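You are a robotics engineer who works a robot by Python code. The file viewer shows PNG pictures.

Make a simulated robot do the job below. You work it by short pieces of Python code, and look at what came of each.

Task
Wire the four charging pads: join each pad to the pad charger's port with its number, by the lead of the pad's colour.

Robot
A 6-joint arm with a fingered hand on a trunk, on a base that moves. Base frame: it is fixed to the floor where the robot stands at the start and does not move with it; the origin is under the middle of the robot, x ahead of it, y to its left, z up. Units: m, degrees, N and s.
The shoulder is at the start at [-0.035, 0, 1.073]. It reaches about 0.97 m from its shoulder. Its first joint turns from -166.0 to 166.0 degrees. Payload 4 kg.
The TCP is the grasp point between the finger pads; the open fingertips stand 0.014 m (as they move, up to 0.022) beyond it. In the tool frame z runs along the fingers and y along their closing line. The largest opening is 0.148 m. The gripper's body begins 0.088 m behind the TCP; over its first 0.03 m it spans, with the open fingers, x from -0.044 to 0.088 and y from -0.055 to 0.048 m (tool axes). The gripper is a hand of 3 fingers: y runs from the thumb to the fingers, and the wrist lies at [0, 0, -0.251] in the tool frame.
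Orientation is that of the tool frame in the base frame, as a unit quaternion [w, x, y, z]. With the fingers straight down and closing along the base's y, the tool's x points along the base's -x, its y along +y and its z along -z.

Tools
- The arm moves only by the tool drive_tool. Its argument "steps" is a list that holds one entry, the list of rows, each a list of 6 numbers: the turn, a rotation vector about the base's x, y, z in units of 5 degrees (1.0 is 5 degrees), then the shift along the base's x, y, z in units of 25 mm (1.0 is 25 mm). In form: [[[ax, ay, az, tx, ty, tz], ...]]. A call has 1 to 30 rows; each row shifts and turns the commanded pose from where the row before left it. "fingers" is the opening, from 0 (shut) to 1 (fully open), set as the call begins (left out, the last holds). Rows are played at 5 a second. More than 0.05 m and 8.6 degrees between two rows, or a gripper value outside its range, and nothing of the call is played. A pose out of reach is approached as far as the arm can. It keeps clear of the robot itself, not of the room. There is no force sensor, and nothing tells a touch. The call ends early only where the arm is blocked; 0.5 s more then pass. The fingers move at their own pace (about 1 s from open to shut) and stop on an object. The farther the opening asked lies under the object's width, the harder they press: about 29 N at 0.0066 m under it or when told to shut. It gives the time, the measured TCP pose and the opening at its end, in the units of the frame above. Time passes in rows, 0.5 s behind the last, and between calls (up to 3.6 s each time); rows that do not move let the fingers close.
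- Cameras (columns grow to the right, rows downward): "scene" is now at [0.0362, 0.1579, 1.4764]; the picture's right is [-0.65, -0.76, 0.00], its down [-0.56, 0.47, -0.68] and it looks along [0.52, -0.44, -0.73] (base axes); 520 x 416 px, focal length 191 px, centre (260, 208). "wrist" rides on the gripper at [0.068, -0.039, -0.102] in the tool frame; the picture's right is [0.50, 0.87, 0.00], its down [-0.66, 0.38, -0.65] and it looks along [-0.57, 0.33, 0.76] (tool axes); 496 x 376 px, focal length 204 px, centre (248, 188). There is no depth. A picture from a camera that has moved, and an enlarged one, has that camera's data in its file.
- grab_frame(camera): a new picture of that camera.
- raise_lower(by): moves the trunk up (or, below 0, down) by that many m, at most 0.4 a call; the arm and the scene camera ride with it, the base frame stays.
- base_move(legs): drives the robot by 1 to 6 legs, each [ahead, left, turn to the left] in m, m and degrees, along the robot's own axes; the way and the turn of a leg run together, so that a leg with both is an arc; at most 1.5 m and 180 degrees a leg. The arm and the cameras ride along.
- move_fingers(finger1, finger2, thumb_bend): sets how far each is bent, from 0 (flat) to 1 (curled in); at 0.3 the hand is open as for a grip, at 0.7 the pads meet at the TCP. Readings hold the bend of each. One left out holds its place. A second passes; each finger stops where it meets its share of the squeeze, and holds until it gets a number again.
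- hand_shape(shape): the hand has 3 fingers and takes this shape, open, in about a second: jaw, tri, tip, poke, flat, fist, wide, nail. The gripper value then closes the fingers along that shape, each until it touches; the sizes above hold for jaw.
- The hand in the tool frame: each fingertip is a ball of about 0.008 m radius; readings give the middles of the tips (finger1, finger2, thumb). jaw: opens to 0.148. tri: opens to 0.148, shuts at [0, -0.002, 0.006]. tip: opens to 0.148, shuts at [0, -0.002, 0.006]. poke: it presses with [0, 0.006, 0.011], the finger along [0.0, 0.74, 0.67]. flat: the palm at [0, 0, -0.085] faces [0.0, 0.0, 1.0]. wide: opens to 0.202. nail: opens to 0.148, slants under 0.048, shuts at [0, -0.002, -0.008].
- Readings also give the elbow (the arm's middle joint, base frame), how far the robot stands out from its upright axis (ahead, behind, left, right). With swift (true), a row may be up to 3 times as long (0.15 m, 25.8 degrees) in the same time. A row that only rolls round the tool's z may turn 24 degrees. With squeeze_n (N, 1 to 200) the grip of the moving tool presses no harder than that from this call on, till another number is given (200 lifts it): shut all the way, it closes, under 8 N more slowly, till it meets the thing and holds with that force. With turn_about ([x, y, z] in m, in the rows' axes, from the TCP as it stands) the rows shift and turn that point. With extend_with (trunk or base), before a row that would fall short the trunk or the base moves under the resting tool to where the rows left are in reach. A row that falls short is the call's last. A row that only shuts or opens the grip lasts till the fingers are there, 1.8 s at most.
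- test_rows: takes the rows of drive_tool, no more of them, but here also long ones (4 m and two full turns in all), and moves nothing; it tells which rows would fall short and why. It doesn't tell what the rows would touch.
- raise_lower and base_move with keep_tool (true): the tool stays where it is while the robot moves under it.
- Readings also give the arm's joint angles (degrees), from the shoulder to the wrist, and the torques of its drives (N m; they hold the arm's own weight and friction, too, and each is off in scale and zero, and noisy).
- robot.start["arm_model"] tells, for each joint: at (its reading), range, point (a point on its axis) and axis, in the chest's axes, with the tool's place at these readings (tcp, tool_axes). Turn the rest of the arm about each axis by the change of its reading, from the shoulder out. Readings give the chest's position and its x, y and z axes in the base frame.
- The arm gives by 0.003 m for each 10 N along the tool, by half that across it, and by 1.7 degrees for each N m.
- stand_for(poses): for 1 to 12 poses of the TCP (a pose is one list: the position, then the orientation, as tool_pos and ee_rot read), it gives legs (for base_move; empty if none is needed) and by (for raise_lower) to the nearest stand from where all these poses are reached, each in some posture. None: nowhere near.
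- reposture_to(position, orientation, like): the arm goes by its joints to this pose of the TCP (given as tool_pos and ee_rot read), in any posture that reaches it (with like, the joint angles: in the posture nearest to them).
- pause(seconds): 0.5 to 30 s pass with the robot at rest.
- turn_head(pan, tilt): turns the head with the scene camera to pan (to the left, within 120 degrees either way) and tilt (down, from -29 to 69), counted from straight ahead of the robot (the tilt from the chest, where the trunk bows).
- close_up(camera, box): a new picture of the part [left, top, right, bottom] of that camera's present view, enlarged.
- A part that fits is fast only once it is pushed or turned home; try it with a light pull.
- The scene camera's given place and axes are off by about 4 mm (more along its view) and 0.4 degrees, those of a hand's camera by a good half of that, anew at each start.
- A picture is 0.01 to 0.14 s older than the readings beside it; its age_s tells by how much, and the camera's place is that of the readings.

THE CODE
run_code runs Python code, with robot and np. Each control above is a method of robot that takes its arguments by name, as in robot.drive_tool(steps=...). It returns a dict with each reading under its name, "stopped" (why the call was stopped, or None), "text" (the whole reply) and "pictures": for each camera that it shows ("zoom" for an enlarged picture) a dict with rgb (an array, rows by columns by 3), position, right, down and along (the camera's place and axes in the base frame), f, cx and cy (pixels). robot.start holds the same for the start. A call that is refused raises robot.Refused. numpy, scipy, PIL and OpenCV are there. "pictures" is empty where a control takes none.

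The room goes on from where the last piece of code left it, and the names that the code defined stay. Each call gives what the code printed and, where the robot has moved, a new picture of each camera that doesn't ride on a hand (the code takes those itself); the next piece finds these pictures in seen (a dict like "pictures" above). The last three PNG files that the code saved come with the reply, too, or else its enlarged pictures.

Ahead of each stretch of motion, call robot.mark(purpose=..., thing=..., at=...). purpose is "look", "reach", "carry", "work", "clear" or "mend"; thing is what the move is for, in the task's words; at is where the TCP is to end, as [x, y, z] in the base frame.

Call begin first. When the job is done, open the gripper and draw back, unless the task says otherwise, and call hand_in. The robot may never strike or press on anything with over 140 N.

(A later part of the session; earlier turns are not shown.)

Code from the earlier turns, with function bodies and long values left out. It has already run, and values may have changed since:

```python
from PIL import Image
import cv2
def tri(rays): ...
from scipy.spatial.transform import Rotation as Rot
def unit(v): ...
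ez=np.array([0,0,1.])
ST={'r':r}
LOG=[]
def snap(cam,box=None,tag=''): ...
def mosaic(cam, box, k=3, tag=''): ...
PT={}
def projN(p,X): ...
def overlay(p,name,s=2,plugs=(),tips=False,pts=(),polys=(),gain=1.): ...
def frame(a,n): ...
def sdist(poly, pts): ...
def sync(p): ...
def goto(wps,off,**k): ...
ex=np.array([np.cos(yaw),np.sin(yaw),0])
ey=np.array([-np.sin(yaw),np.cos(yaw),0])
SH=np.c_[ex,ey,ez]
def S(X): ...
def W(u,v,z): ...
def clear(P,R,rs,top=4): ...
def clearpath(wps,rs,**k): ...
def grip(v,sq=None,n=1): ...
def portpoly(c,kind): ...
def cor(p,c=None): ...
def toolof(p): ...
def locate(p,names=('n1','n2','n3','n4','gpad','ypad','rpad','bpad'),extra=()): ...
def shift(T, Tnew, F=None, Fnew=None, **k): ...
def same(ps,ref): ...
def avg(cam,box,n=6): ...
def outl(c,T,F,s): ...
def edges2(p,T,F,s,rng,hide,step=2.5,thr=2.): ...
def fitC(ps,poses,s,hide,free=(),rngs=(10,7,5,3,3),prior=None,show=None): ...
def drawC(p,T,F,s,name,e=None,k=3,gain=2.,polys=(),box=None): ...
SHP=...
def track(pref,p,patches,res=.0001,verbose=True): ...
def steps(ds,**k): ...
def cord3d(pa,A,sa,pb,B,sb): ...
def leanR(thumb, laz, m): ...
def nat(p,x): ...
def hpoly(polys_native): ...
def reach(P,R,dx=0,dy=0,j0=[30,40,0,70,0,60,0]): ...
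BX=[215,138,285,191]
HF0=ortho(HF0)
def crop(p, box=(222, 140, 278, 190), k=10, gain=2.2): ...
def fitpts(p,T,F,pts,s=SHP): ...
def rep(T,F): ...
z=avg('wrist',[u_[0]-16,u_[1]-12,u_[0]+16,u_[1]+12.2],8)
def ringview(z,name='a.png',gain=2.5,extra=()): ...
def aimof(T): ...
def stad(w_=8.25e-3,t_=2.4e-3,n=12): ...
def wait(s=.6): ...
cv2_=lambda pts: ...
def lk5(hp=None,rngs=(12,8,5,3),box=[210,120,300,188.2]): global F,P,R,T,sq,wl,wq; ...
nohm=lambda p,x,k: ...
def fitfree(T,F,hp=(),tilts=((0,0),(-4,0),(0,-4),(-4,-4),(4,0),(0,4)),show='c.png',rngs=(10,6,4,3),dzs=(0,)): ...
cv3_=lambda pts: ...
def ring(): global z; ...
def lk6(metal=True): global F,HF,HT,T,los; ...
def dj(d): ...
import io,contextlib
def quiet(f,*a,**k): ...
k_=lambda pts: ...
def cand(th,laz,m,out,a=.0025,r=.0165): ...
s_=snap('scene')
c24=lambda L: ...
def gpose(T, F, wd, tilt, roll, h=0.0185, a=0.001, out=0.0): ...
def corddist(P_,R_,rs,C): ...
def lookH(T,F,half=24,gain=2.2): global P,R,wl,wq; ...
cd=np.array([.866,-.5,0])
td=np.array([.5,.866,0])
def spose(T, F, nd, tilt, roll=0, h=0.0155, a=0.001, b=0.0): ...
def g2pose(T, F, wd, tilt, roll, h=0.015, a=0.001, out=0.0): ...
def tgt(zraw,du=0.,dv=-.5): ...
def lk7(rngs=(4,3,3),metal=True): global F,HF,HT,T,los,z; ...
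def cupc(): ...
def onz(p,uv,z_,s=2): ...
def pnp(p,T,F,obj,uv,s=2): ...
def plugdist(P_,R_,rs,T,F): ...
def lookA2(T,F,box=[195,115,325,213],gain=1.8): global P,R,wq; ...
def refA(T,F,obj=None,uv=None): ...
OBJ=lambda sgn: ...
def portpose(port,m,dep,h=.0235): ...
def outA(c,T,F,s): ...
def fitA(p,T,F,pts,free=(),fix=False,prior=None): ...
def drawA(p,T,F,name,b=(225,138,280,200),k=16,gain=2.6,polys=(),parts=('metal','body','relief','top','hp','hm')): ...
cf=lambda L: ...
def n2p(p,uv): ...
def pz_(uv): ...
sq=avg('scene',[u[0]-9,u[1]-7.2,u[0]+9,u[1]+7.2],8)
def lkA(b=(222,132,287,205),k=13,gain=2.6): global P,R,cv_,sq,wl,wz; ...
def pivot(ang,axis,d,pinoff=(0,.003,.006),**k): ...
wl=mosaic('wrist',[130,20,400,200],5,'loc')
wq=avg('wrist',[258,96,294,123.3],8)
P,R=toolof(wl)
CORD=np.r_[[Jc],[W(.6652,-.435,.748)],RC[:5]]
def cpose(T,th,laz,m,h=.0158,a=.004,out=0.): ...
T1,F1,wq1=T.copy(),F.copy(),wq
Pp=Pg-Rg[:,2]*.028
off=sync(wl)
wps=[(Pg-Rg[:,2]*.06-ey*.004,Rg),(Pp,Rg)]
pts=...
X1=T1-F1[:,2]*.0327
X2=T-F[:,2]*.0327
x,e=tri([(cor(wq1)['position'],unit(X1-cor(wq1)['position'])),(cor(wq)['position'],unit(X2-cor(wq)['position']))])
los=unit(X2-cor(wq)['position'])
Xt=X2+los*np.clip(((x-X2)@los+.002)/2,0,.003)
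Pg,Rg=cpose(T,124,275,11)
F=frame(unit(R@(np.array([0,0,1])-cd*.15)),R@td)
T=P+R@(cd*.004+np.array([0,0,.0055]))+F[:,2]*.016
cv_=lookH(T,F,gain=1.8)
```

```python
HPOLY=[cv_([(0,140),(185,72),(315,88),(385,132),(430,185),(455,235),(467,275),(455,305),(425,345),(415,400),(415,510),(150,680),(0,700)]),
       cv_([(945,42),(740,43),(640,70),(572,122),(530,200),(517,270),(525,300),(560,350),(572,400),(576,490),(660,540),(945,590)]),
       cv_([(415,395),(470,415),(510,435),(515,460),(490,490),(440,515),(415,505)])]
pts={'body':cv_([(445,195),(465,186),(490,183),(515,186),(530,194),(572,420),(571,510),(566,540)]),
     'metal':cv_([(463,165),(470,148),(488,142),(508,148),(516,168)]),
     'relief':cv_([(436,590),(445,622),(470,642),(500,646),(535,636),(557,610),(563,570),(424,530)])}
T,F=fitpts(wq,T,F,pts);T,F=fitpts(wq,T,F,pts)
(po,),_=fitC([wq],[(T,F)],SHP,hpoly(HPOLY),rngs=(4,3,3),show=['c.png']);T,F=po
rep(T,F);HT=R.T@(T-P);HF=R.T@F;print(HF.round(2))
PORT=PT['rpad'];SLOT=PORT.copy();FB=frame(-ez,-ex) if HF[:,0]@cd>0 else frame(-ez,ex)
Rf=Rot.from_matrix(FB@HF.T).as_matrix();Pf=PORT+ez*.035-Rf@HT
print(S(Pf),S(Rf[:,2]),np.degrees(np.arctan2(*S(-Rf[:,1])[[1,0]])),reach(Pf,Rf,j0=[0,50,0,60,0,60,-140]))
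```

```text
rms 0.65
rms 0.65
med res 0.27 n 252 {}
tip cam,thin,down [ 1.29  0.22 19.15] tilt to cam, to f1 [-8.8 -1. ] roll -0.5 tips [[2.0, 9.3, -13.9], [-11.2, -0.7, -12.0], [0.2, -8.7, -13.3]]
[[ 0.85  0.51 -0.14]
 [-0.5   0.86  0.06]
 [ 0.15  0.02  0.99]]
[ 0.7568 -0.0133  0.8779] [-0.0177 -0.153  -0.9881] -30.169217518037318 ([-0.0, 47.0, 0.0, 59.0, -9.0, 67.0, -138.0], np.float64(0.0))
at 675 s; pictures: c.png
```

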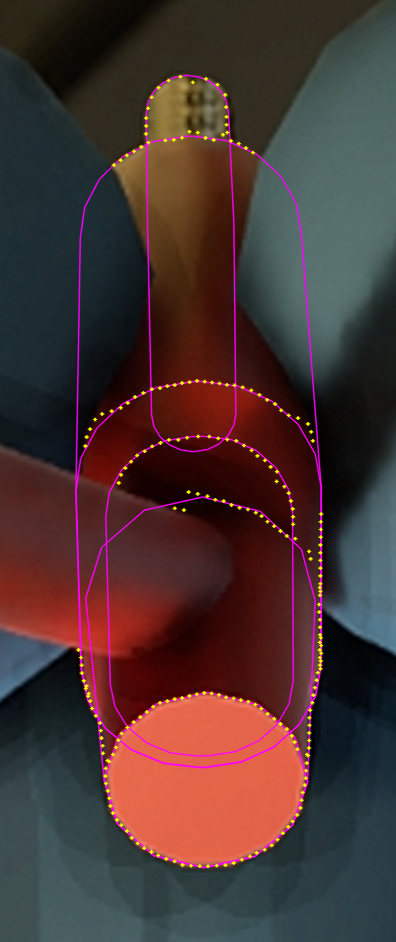

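```python
off=sync(wl)
Pf=PORT+ez*.045-Rf@HT
wps=[(P-R[:,2]*.07,R),(W(.665,-.44,.90),leanR(135,270,6)),(W(.69,-.34,1.03),leanR(180,270,2)),(W(.725,-.22,1.08),leanR(240,90,0)),(W(.75,-.10,1.03),leanR(295,90,4)),(Pf+ez*.05,Rf),(Pf,Rf)]
print(clearpath([(p_+off[0],off[1]@r_) for p_,r_ in wps],[.01]*3))
robot.mark(purpose='carry',thing='red lead USB-C plug to red pad port',at=Pf.tolist())
r=goto(wps,off,vmax=.022,amax=7)
r=robot.pause(seconds=.6);ST['r']=r
for i in range(3): snap('wrist');LOG.pop()
w_=snap('wrist');wl=mosaic('wrist',[130,20,400,200],5,'loc');overlay(wl,'a.png',1,gain=1.3,polys=[portpoly(PORT,'C')])
Image.fromarray(cv2.resize(np.clip(w_['rgb']*1.3,0,255).astype(np.uint8),None,fx=2,fy=2,interpolation=cv2.INTER_CUBIC)).save('b.png')
u=projN(cor(s_),W(.72,-.10,.87));sq3=avg('scene',[u[0]-45,u[1]-36,u[0]+45,u[1]+36],3);Image.fromarray(cv2.resize(np.clip(sq3['rgb']*1.4,0,255).astype(np.uint8),None,fx=2,fy=2,interpolation=cv2.INTER_CUBIC)).save('c.png')
```

```text
[(np.float64(5.1), 'mj2', 'shelf', 0), (np.float64(10.0), 'mj2', 'shelf', 1), (np.float64(24.3), 'l2', 'shelf', 2)]
rows 40 t 683.6 pos [ 0.7488 -0.1173  0.889 ] err mm [ 0.5 -3.2 -0.1] deg [ 0.36  0.01 -0.2 ] j [0.0, 46.9, 0.0, 57.9, -8.9, 67.7, -138.0] tq [0.43, -23.91, 0.23, -7.17, -0.12, -0.11, 0.09] bend [0.68, 0.7, 0.69] tips [[0.0098, 0.0076, 0.006], [-0.0072, 0.0025, 0.0045], [-0.0011, -0.0089, 0.0059]]
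at 684 s; pictures: scene, a.png, b.png, c.png
```

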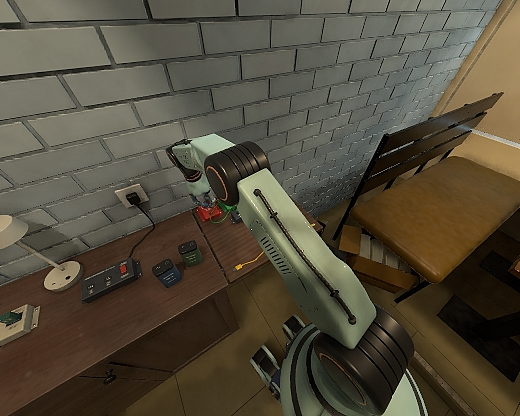

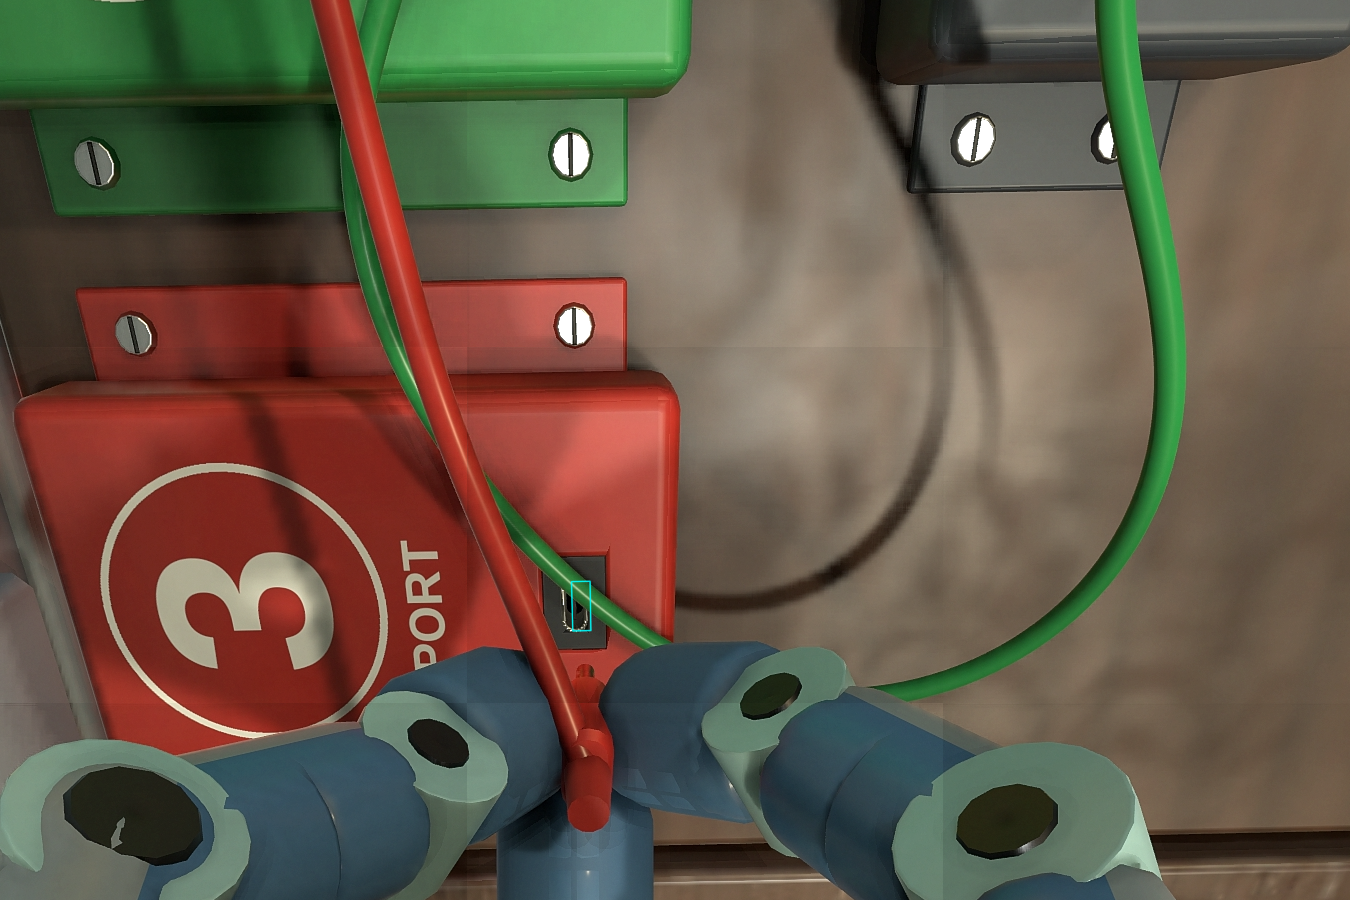

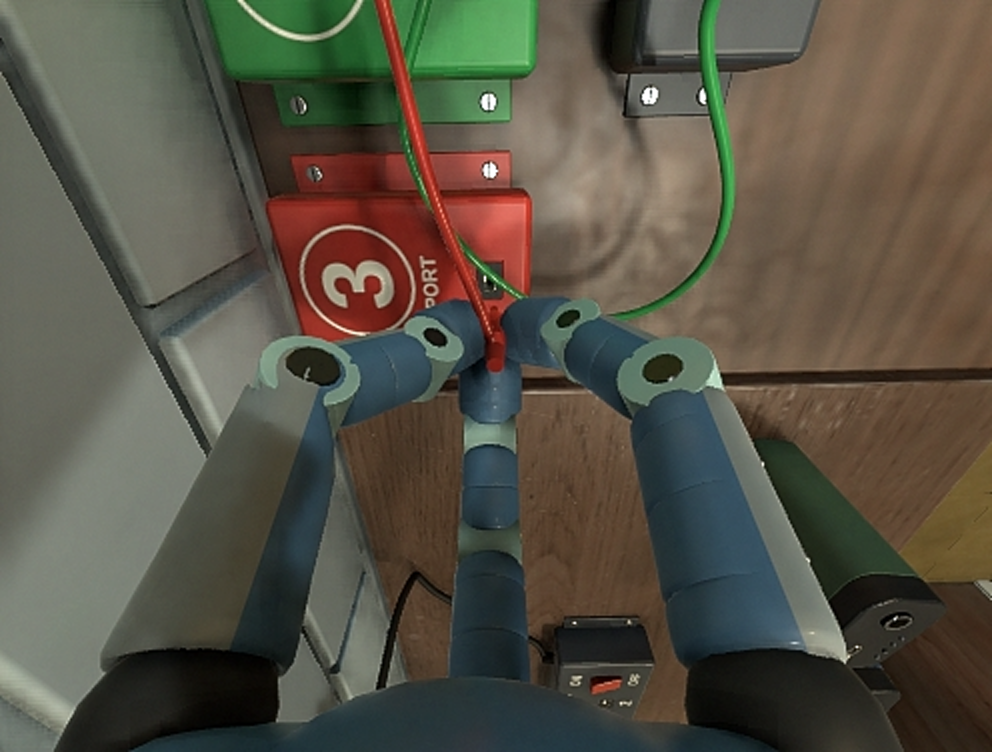

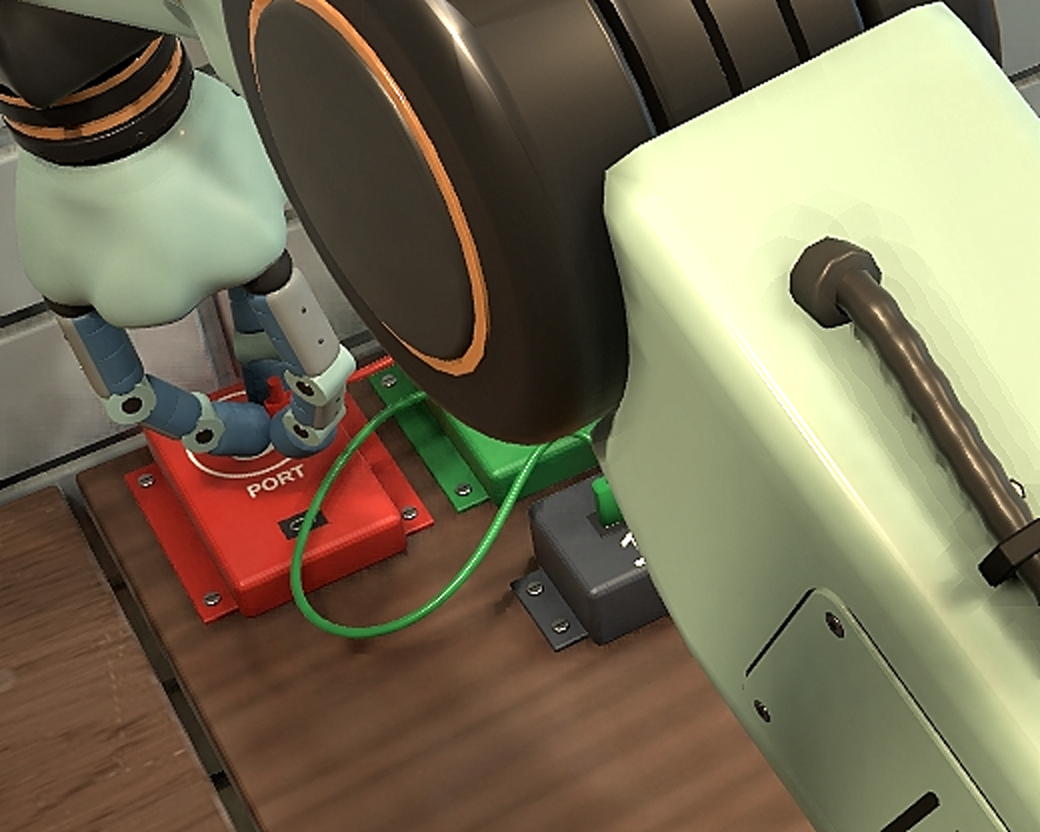

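```python
def blobN(p,X,half,res=.00005,thr=None):
    pass
# locate by screws: take them as new marks on the flange plane
print({k_:S(v).round(4) for k_,v in PT.items()})
C4=[PORT+ey*a*.0085+ex*b_*.00555 for a,b_ in((1,1),(1,-1),(-1,-1),(-1,1))];print(projN(cor(wl),np.array(C4)).round(1))
zz=avg('wrist',[230,124,264,155],8);same([zz],wl);Image.fromarray(crop(zz,(232,124,262,155),30,2.2)).save('a.png')
A=[(348,200),(372,310),(410,390),(505,510),(545,560),(590,597),(630,627),(660,643),(900,692),(1000,660),(1090,595),(1150,500),(1170,380),(1140,180)]
B=[(425,393),(395,408),(365,432),(335,470),(313,515),(298,560),(298,595),(318,622),(360,634),(410,620),(455,585),(490,540),(520,490),(545,445),(565,430)]
GC=cord3d(wl,A,1,sq3,B,2)
```

```text
{'bCt': array([0.5841, 0.0238, 0.8053]), 'bpad': array([ 0.7561, -0.341 ,  0.8242]), 'bs1': array([ 0.7542, -0.2976,  0.8054]), 'bs2': array([ 0.8293, -0.299 ,  0.8054]), 'chs1': array([ 0.6706, -0.0845,  0.8053]), 'chs2': array([ 0.6925, -0.0847,  0.8054]), 'gCt': array([0.6233, 0.0275, 0.8053]), 'gpad': array([ 0.7563, -0.1253,  0.8242]), 'gs1': array([ 0.7553, -0.0837,  0.8054]), 'gs2': array([ 0.8294, -0.0835,  0.8054]), 'p1': array([ 0.6834, -0.1193,  0.8364]), 'p2': array([ 0.6833, -0.1593,  0.8364]), 'p3': array([ 0.6834, -0.1992,  0.8364]), 'p4': array([ 0.6834, -0.2391,  0.8365]), 'rCt': array([0.5159, 0.021 , 0.8053]), 'rpad': array([ 0.7563, -0.0175,  0.8242]), 'rs1': array([ 0.7555, -0.0598,  0.8054]), 'rs2': array([ 0.8294, -0.0599,  0.8054]), 'rs3': array([0.7554, 0.0245, 0.8054]), 'yAt': array([0.4689, 0.0188, 0.8078]), 'ypad': array([ 0.7562, -0.2332,  0.8242]), 'ys1': array([ 0.7554, -0.1914,  0.8054]), 'ys2': array([ 0.8291, -0.1916,  0.8053]), 'n1': array([ 0.664 , -0.1186,  0.8364]), 'n2': array([ 0.6644, -0.1586,  0.8364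]), 'n3': array([ 0.6648, -0.1984,  0.8364]), 'n4': array([ 0.6642, -0.2394,  0.8365])}
[[551.4 653. ]
 [613.3 651.7]
 [612.8 557.4]
 [547.7 558.8]]
(348, 200) [ 0.7866 -0.0782  0.8336] 0.02 13
(372, 310) [ 0.8131 -0.0521  0.6738] 0.04 213
(410, 390) [ 0.8016 -0.0343  0.6949] 0.07 196
(505, 510) [ 0.774  -0.0147  0.7467] 0.04 172
(545, 560) [ 0.7623 -0.0253  0.8224] 0.02 96
(590, 597) [ 0.7547 -0.0184  0.8219] 0.0 107
(630, 627) [ 0.7476 -0.0128  0.8222] 0.02 116
(660, 643) [ 0.7426 -0.0118  0.8277] 0.01 116
(900, 692) [ 0.7185 -0.0274  0.885 ] 0.07 73
(1000, 660) [ 0.7138 -0.0375  0.8999] 0.01 53
(1090, 595) [ 0.7107 -0.047   0.9083] 0.1 33
(1150, 500) [ 0.7094 -0.0562  0.9118] 0.02 13
(1170, 380) [ 0.6775 -0.0561  0.8509] 0.11 260
(1140, 180) [ 0.6905 -0.0788  0.8571] 0.14 290
at 684 s; pictures: a.png
```

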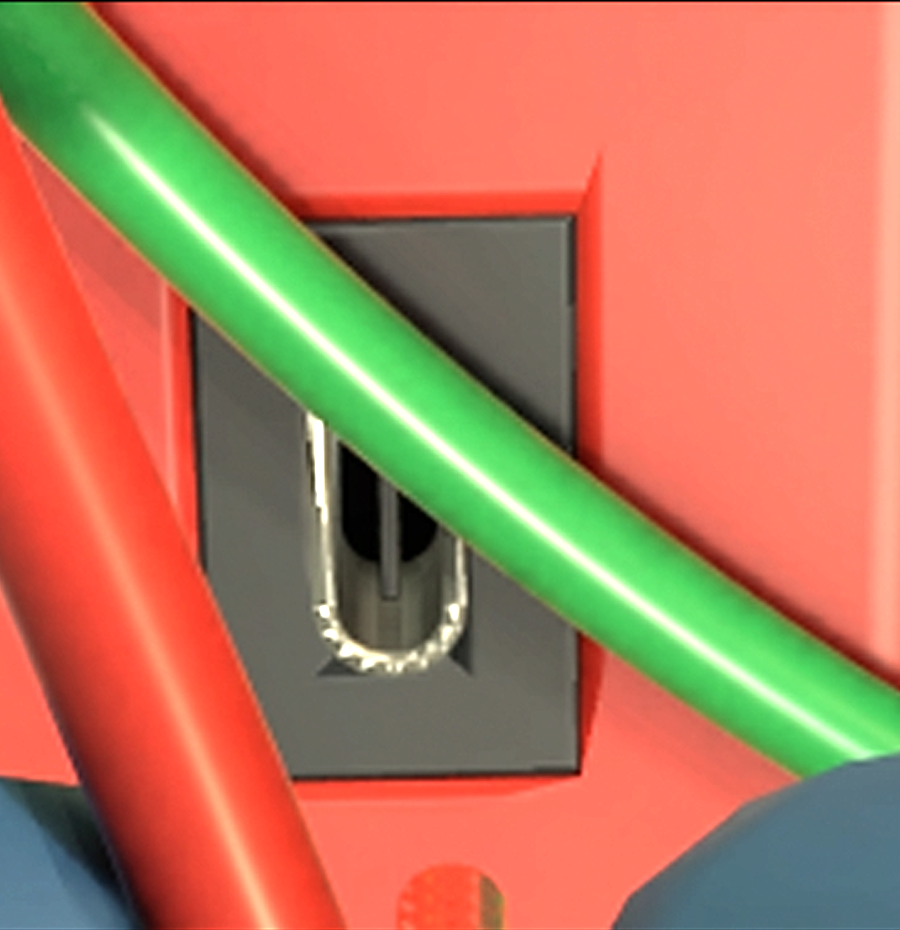

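```python
def cen(p,uv,rad=16):
    x0,y0=int(uv[0]),int(uv[1]);g=p['rgb'][y0-rad-8:y0+rad+9,x0-rad-8:x0+rad+9].astype(float);return uv
ob=[(n,PT[n],np.array(uv,float)) for n,uv in (('rs1',(574.5,325.5)),('rs2',(135,333)),('gs1',(570.5,154.5)),('gs2',(96,163)),('chs2',(973,139)))]
cz=lambda x,y:n2p(wl,(232+x/30,124+y/30))
ob+=[('c',PORT-ey*.0085-ex*.00555,cz(577,215)),('c',PORT+ey*.0085-ex*.00555,cz(581,773))]
locate(wl,names=(),extra=ob);P,R=toolof(wl)
WREF=wl
PATCH=[('rs1',PT['rs1'],(.007,.007)),('rs2',PT['rs2'],(.007,.007)),('gs1',PT['gs1'],(.007,.007)),('gs2',PT['gs2'],(.007,.007)),('three',onz(wl,(245,600),PORT[2],1),(.012,.014)),('rt',onz(wl,(422,570),PORT[2],1),(.005,.004))]
print(S(onz(wl,cz(390,590),PORT[2],1)-PORT)*1000,S(onz(wl,cz(390,675),PORT[2],1)-PORT)*1000)
wq=avg('wrist',BX,6);same([wq],wl)
b=(220,140,275,192);k=18;cv_=lambda L:[(b[0]+x/k,b[1]+y/k) for x,y in L]
def showC(T,F,name='a.png',gain=2.):
    im=crop(wq,b,k,gain).copy();H=outl(cor(wq),T,F,SHP)
    for h in H.values(): cv2.polylines(im,[np.round(((nat(wq,h)-b[:2])*k-.5)*16).astype(np.int32)],True,(255,255,0),1,cv2.LINE_AA,4)
    Image.fromarray(im).save(name)
showC(P+R@HT,R@HF);Image.fromarray(crop(wq,b,k,2.)).save('b.png')
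```

```text
located by ['rs1', 'rs2', 'gs1', 'gs2', 'chs2', 'c', 'c'] shift mm [-0.84 -0.06  0.85] [0.04 0.04 0.1 ] res [-0.24 -0.16 -0.07 -0.17  0.12 -0.09  0.1   0.22 -0.01  0.01  0.05  0.01
  0.05  0.18]
[0.0839 2.4886 0.    ] [0.1441 5.1113 0.    ]
at 684 s; pictures: a.png, b.png
```

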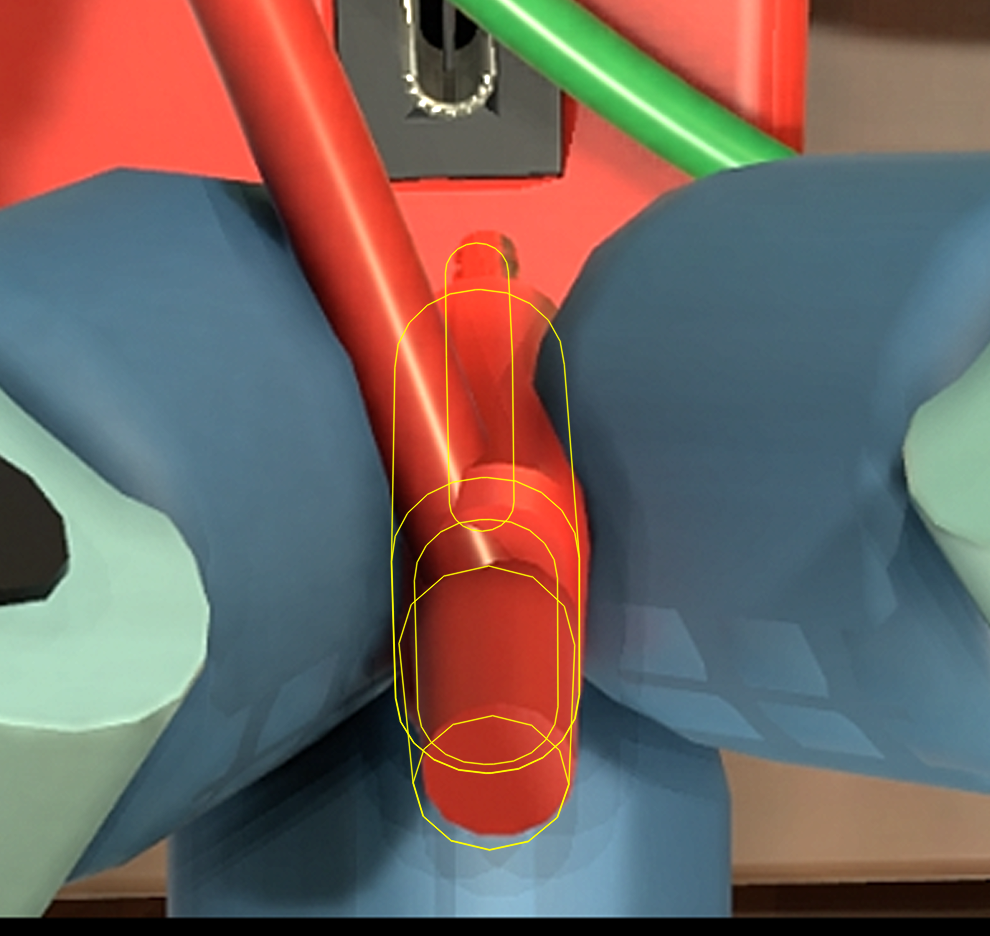

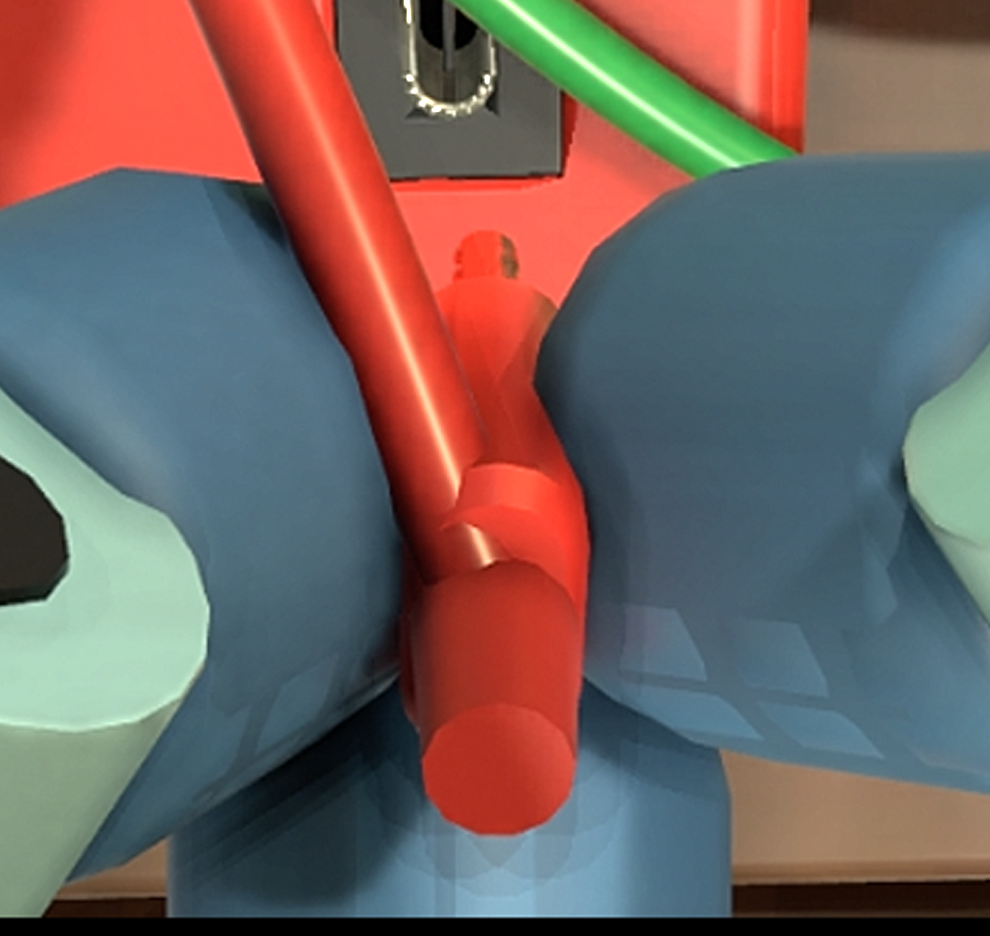

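```python
pts={'body':cv_([(440,290),(462,280),(490,276),(520,280),(545,295),(557,312),(588,540),(585,620),(402,630),(403,690),(412,718)]),
     'metal':cv_([(456,255),(465,237),(485,230),(505,235),(517,255)]),
     'relief':cv_([(422,770),(435,810),(462,830),(495,835),(535,826),(565,800),(576,765),(580,700),(581,640),(415,640),(417,710)])}
T,F=fitpts(wq,P+R@HT,R@HF,pts);T,F=fitpts(wq,T,F,pts)
HPOLY=[cv_([(0,205),(120,165),(185,0),(335,0),(410,230),(440,300),(490,440),(500,565),(420,600),(400,600),(395,690),(80,880),(0,880)]),
       cv_([(990,150),(770,153),(680,180),(595,243),(548,325),(532,385),(560,445),(585,490),(592,560),(588,690),(700,750),(990,800)])]
(po,),_=fitC([wq],[(T,F)],SHP,hpoly(HPOLY),rngs=(3,3),show=['c.png']);T2_,F2_=po
rep(T,F);rep(T2_,F2_);T,F=T2_,F2_;HT=R.T@(T-P);HF=R.T@F
los=unit(T-cor(wq)['position']);print('raw',S(T-PORT)*1000,S(los),(SH.T@F).round(3).tolist())
```

```text
rms 0.65
rms 0.65
med res 0.25 n 226 {}
tip cam,thin,down [ 0.98  0.46 20.76] tilt to cam, to f1 [-7.9 -0.9] roll 1.7 tips [[1.9, 10.7, -15.3], [-10.7, -1.8, -14.9], [0.2, -9.0, -14.9]]
tip cam,thin,down [ 1.75  0.46 19.38] tilt to cam, to f1 [-8.5 -1. ] roll 2.4 tips [[1.4, 10.7, -13.9], [-11.4, -1.6, -13.3], [-0.7, -8.9, -13.4]]
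raw [-1.1839 -3.5824 45.2812] [-0.0034  0.4063 -0.9137] [[-0.055, -0.998, 0.003], [-0.998, 0.055, 0.002], [-0.003, -0.002, -1.0]]
at 684 s; pictures: c.png
```

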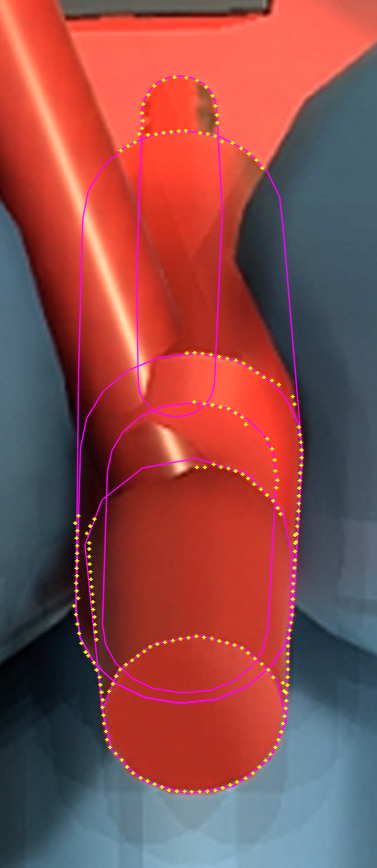

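```python
BIAS=.0029
def lookR(rngs=(4,3,3),metal=True,fit=True):
    global wq,wl,P,R,T,F,HT,HF,los,sq,z
    for i in range(3): snap('wrist');LOG.pop()
    wq=avg('wrist',BX,6);wl=mosaic('wrist',[130,20,400,200],5,'loc');same([wq],wl)
    with contextlib.redirect_stdout(io.StringIO()): ob=track(WREF,wl,PATCH)
    P,R=toolof(wl);T0,F0=P+R@HT,R@HF;print('marks',[o[0] for o in ob],'if unchanged',(S(T0-SLOT)*1000).round(2))
    hid=hpoly(HPOLY);hd=hid if metal else (lambda p,x,k:hid(p,x,k)|(k=='metal'));best=None
    for a_,b_ in ((0,0),(-3,0),(3,0),(0,-3),(0,3)):
        Q=Rot.from_rotvec((F0[:,1]*a_+F0[:,0]*b_)*np.pi/180).as_matrix();C=T0-F0[:,2]*.016
        with contextlib.redirect_stdout(io.StringIO()): (po,),_=fitC([wq],[(C+Q@F0[:,2]*.016,Q@F0)],SHP,hd,rngs=rngs)
        E=edges2(wq,*po,SHP,3,hid);H=outl(cor(wq),*po,SHP);sc_=sum((np.abs(sdist(H[k],E[k]))<.7).sum() for k in H if len(E[k]))
        if best is None or sc_>best[0]: best=(sc_,po,E)
    T,F=best[1] if fit else (T0,F0);drawC(wq,T,F,SHP,'c.png',best[2]);print('score',best[0]);rep(T,F)
    a,los=aimof(T);print('raw',(S(T-SLOT)*1000).round(2),'true',(S(T+los*BIAS-SLOT)*1000).round(2),'aim',(S(a-SLOT)*1000).round(2),'top leans u,v',np.degrees(-S(F[:,2])[:2]).round(1),'yaw',np.degrees(Rot.from_matrix(F@FB.T).as_rotvec()[2]).round(1),'tq',ST['r']['joint torques'][1:4:2],'tcp',(S(P-SLOT)*1000).round(2))
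    u_=nat(wl,projN(cor(wl),PORT));z=avg('wrist',[u_[0]-16,u_[1]-12,u_[0]+16,u_[1]+12.2],8);same([z],wl)
    ringview(z,extra=[([SLOT+FB@x for x in stad(8.9e-3,3.16e-3)],(0,255,255))],gain=GAIN)
    overlay(wl,'b.png',1,gain=1.3)
    HT=R.T@(T-P);HF=R.T@F
GAIN=1.8
robot.mark(purpose='work',thing='green cord off the red pad port',at=(P+S(np.zeros(3))-ez*.041).tolist())
r=shift(T,PORT+(ex*5+ey*8+ez*2.6)*.001-los*BIAS,F,FB,vmax=.008,amax=3)
lookR()
```

```text
rows 6 t 685.7 pos [ 0.7564 -0.1068  0.8476] err mm [ 0.8 -2.3 -1.5] deg [ 0.44  0.05 -0.13] j [-0.9, 51.2, 0.0, 56.4, -9.4, 64.9, -139.8] tq [0.74, -23.83, 0.16, -6.7, -0.16, -0.14, -0.05] bend [0.68, 0.7, 0.69] tips [[0.0098, 0.0076, 0.006], [-0.0072, 0.0025, 0.0045], [-0.0011, -0.0089, 0.0059]]
marks ['rs1', 'rs2', 'three', 'rt'] if unchanged [5.77 7.26 4.86]
score 174
tip cam,thin,down [ 1.9   0.49 19.32] tilt to cam, to f1 [-8.3 -0.9] roll 1.8 tips [[1.1, 10.8, -13.7], [-11.5, -1.8, -13.3], [-0.7, -8.9, -13.4]]
raw [5.75 7.11 4.94] true [5.67 8.28 2.29] aim [5.6  9.29 0.  ] top leans u,v [0.1 0.1] yaw 0.7 tq [-23.83, -6.7] tcp [ 6.33 11.88 23.75]
at 686 s; pictures: scene, c.png, a.png, b.png
```

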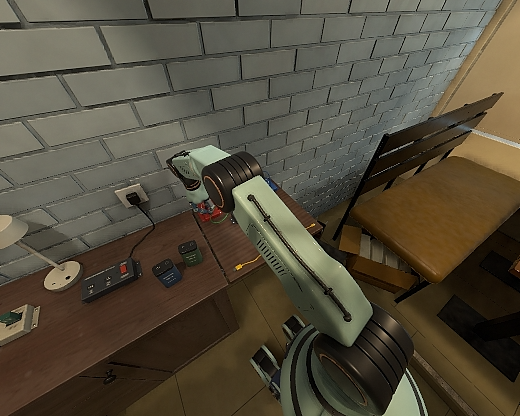

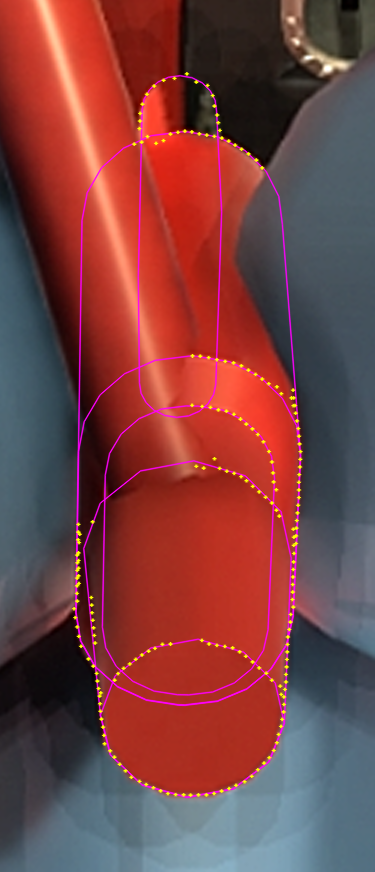

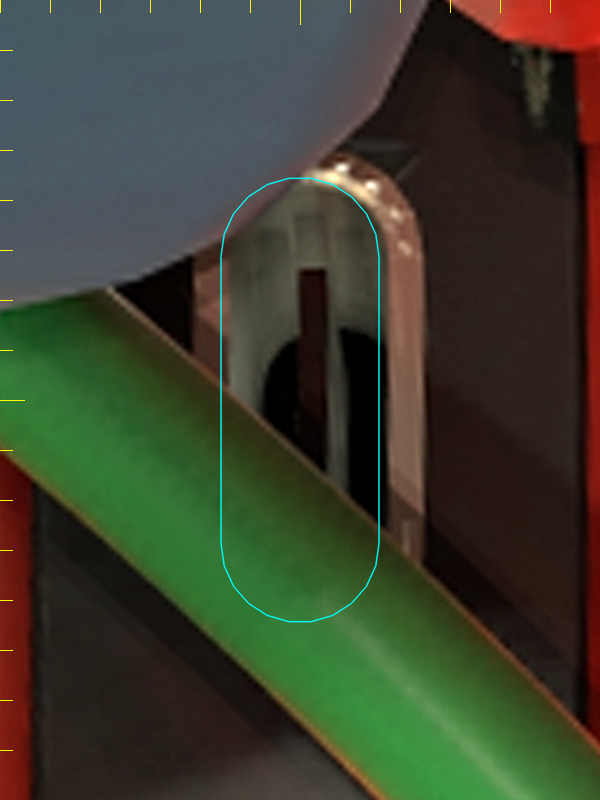

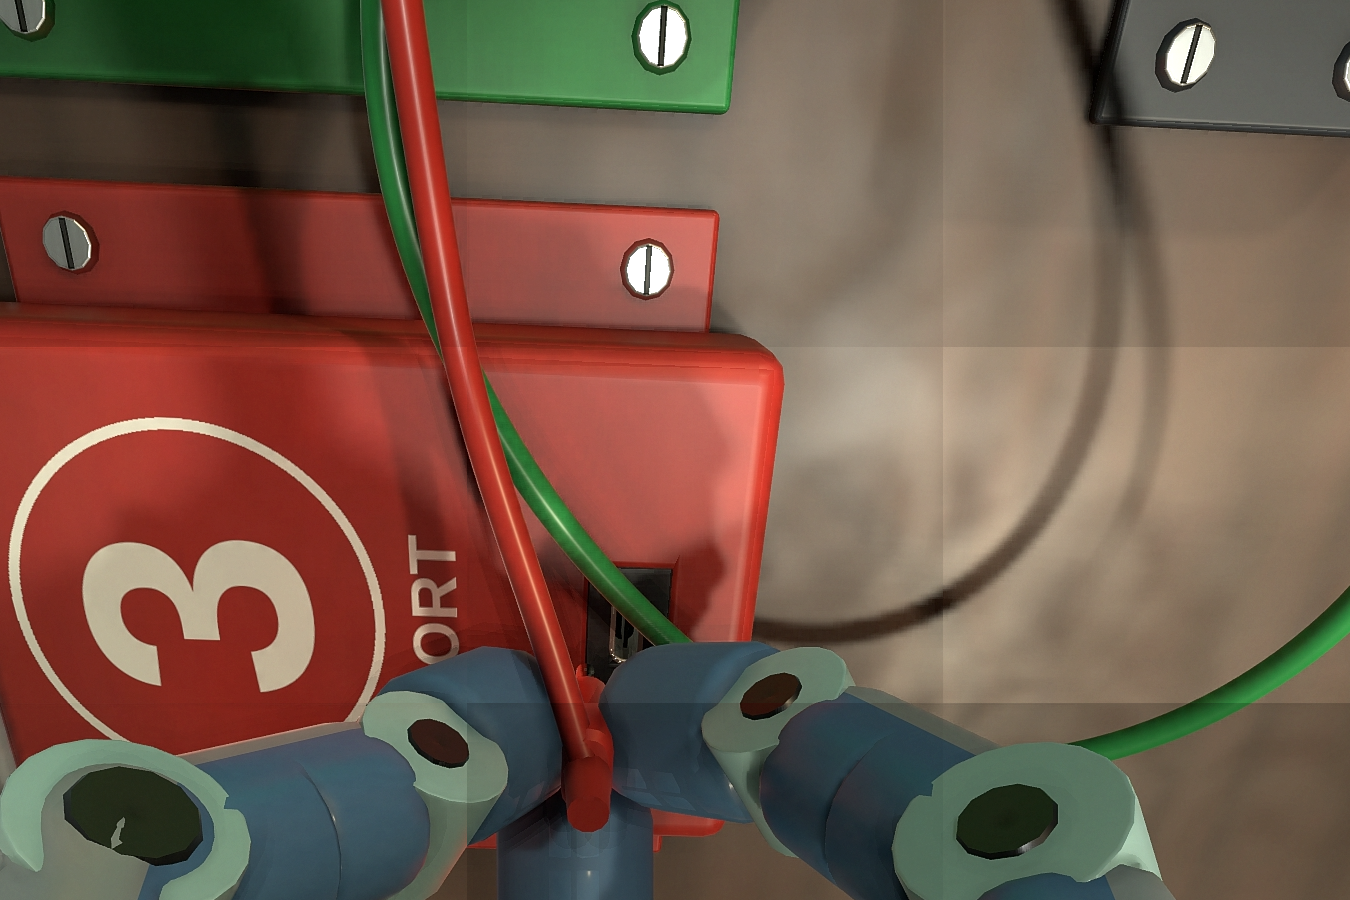

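```python
r=steps([(ex*-1+ey*-1.8+ez*-1.1)*.001]+[(ex*-2.4+ey*-4.3)*.001]*7)
lookR()
```

```text
None t 687.8 [0.7351, -0.1362, 0.846] tq [0.98, -23.73, 0.11, -6.61, -0.18, -0.14, -0.07] tips [[0.0098, 0.0076, 0.006], [-0.0072, 0.0025, 0.0045], [-0.0011, -0.0089, 0.0059]]
marks ['rs1', 'gs1'] if unchanged [-12.49 -25.23   3.28]
score 178
tip cam,thin,down [ 1.92  0.48 19.27] tilt to cam, to f1 [-8.4 -1. ] roll 1.9 tips [[1.1, 10.7, -13.7], [-11.5, -1.8, -13.2], [-0.7, -8.9, -13.3]]
raw [-12.48 -25.25   3.33] true [-12.56 -24.08   0.68] aim [-12.59 -23.78   0.  ] top leans u,v [-0.1  0.1] yaw 0.7 tq [-23.73, -6.61] tcp [-11.92 -20.46  22.1 ]
at 688 s; pictures: scene, c.png, a.png, b.png
```

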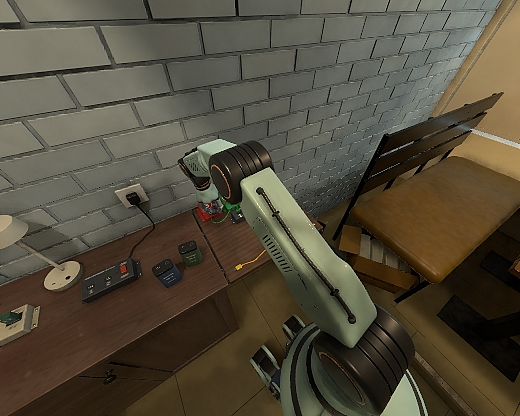

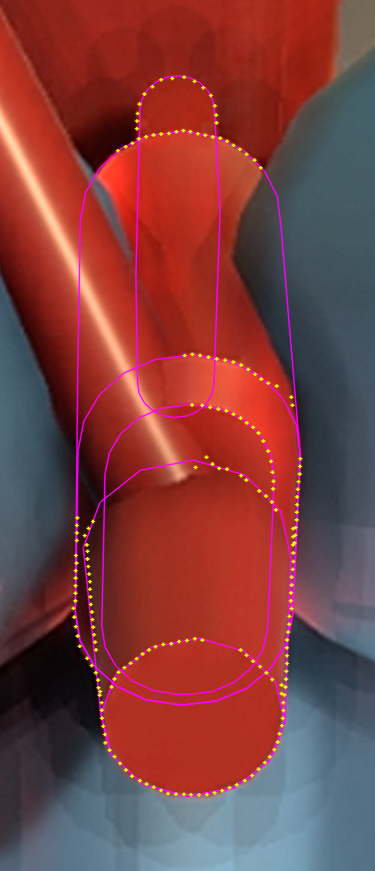

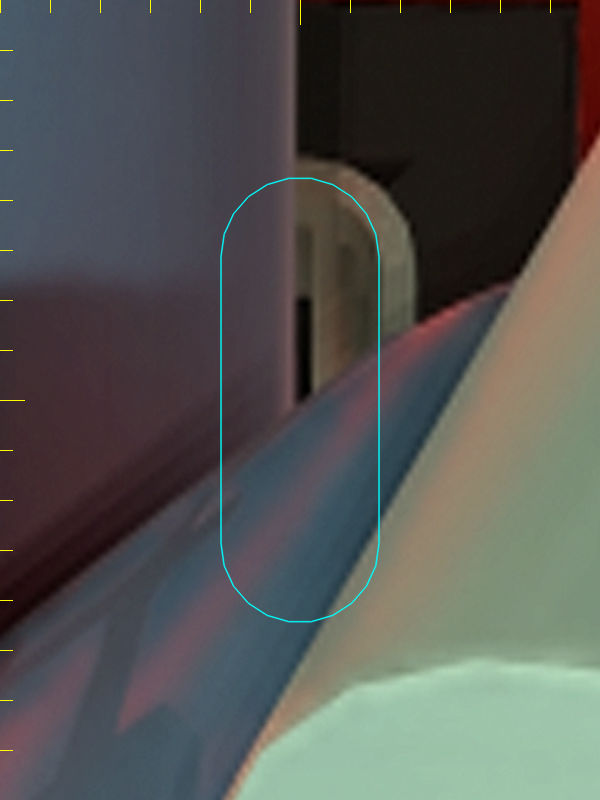

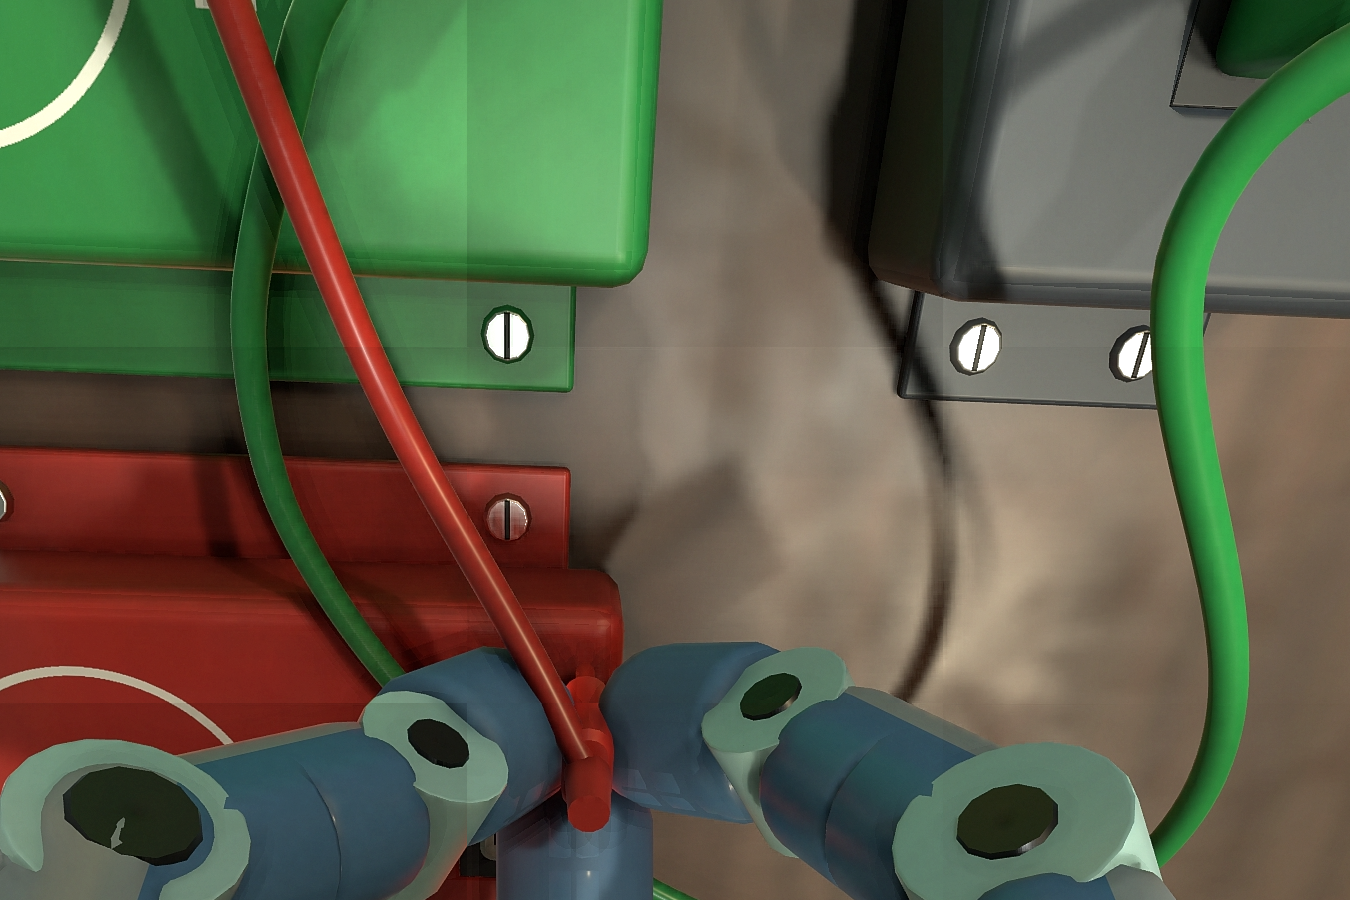

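```python
for uv in ((250,400),(290,540),(345,620),(400,682),(655,885),(690,897)): print(uv,(S(onz(wl,uv,PORT[2]+.002,1)-PORT)*1000).round(1))
for uv in ((372,310),(410,390),(505,510),(545,560),(590,597),(660,643),(900,692)): print('before',uv,(S(onz(WREF,uv,PORT[2]+.002,1)-PORT)*1000).round(1))
w_=avg('wrist',[150,120,350,272],3);overlay(w_,'a.png',2,gain=1.6,polys=[portpoly(PORT,'C')])
u=projN(cor(s_),PORT);sq3=avg('scene',[u[0]-20,u[1]-16,u[0]+20,u[1]+16],3);overlay(sq3,'b.png',2,gain=1.4,polys=[portpoly(PORT,'C')])
```

```text
(250, 400) [ 28.2 -60.2   2. ]
(290, 540) [ 25.4 -43.9   2. ]
(345, 620) [ 19.4 -33.7   2. ]
(400, 682) [ 12.7 -25.1   2. ]
(655, 885) [-24.6   7.4   2. ]
(690, 897) [-30.3   9.5   2. ]
before (372, 310) [ 29.3 -46.7   2. ]
before (410, 390) [ 24.8 -35.6   2. ]
before (505, 510) [ 11.2 -17.    2. ]
before (545, 560) [ 4.9 -8.6  2. ]
before (590, 597) [-2.6 -2.   2. ]
before (660, 643) [-14.9   6.6   2. ]
before (900, 692) [-59.1  17.    2. ]
at 688 s; pictures: a.png, b.png
```

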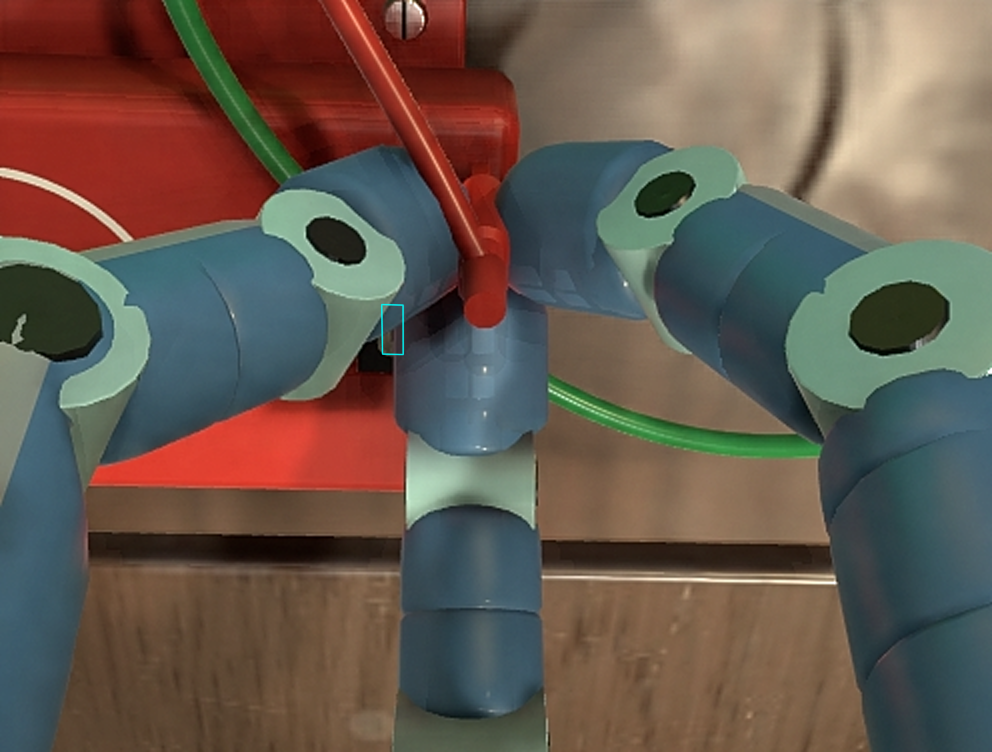

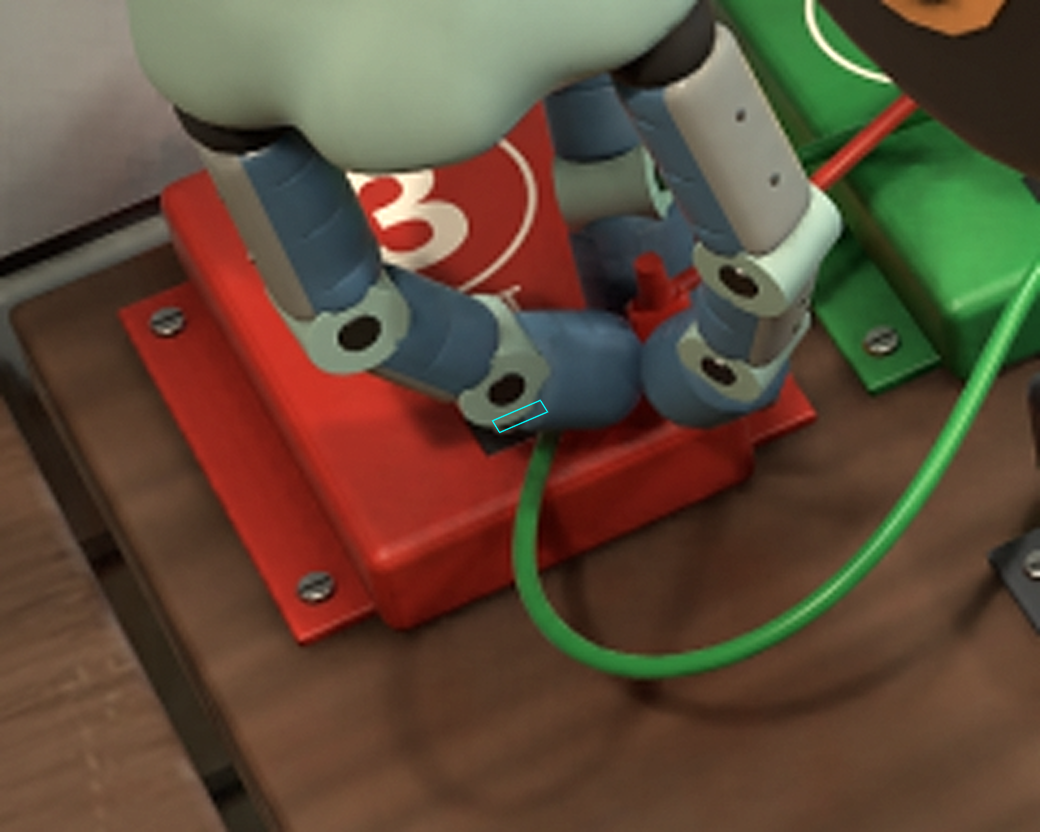

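```python
Tt=T+los*BIAS;d=S(SLOT+ez*.0045-Tt)*1000
r=steps([ez*.0035,(ez*3+ex*d[0]*.1+ey*d[1]*.1)*.001]+[(ex*d[0]+ey*d[1])*.001*.2]*4+[(ex*d[0]*.1+ey*d[1]*.1+ez*(d[2]-6.5))*.001])
lookR()
```

```text
None t 689.4 [0.7508, -0.1123, 0.8495] tq [0.84, -24.21, 0.1, -6.61, -0.24, -0.11, 0.02] tips [[0.0098, 0.0076, 0.006], [-0.0057, 0.0039, 0.0053], [-0.0011, -0.0089, 0.0059]]
marks ['rs1', 'rs2', 'gs1', 'three', 'rt'] if unchanged [-0.94 -0.14  7.34]
score 176
tip cam,thin,down [ 1.96  0.53 19.27] tilt to cam, to f1 [-8.4 -0.7] roll 1.9 tips [[1.1, 10.7, -13.7], [-10.8, 0.2, -12.5], [-0.7, -8.9, -13.3]]
raw [-0.99 -0.18  7.35] true [-1.08  0.99  4.69] aim [-1.23  3.06  0.  ] top leans u,v [0.2 0.1] yaw 0.6 tq [-24.21, -6.61] tcp [-0.34  4.66 26.1 ]
at 689 s; pictures: scene, c.png, a.png, b.png
```

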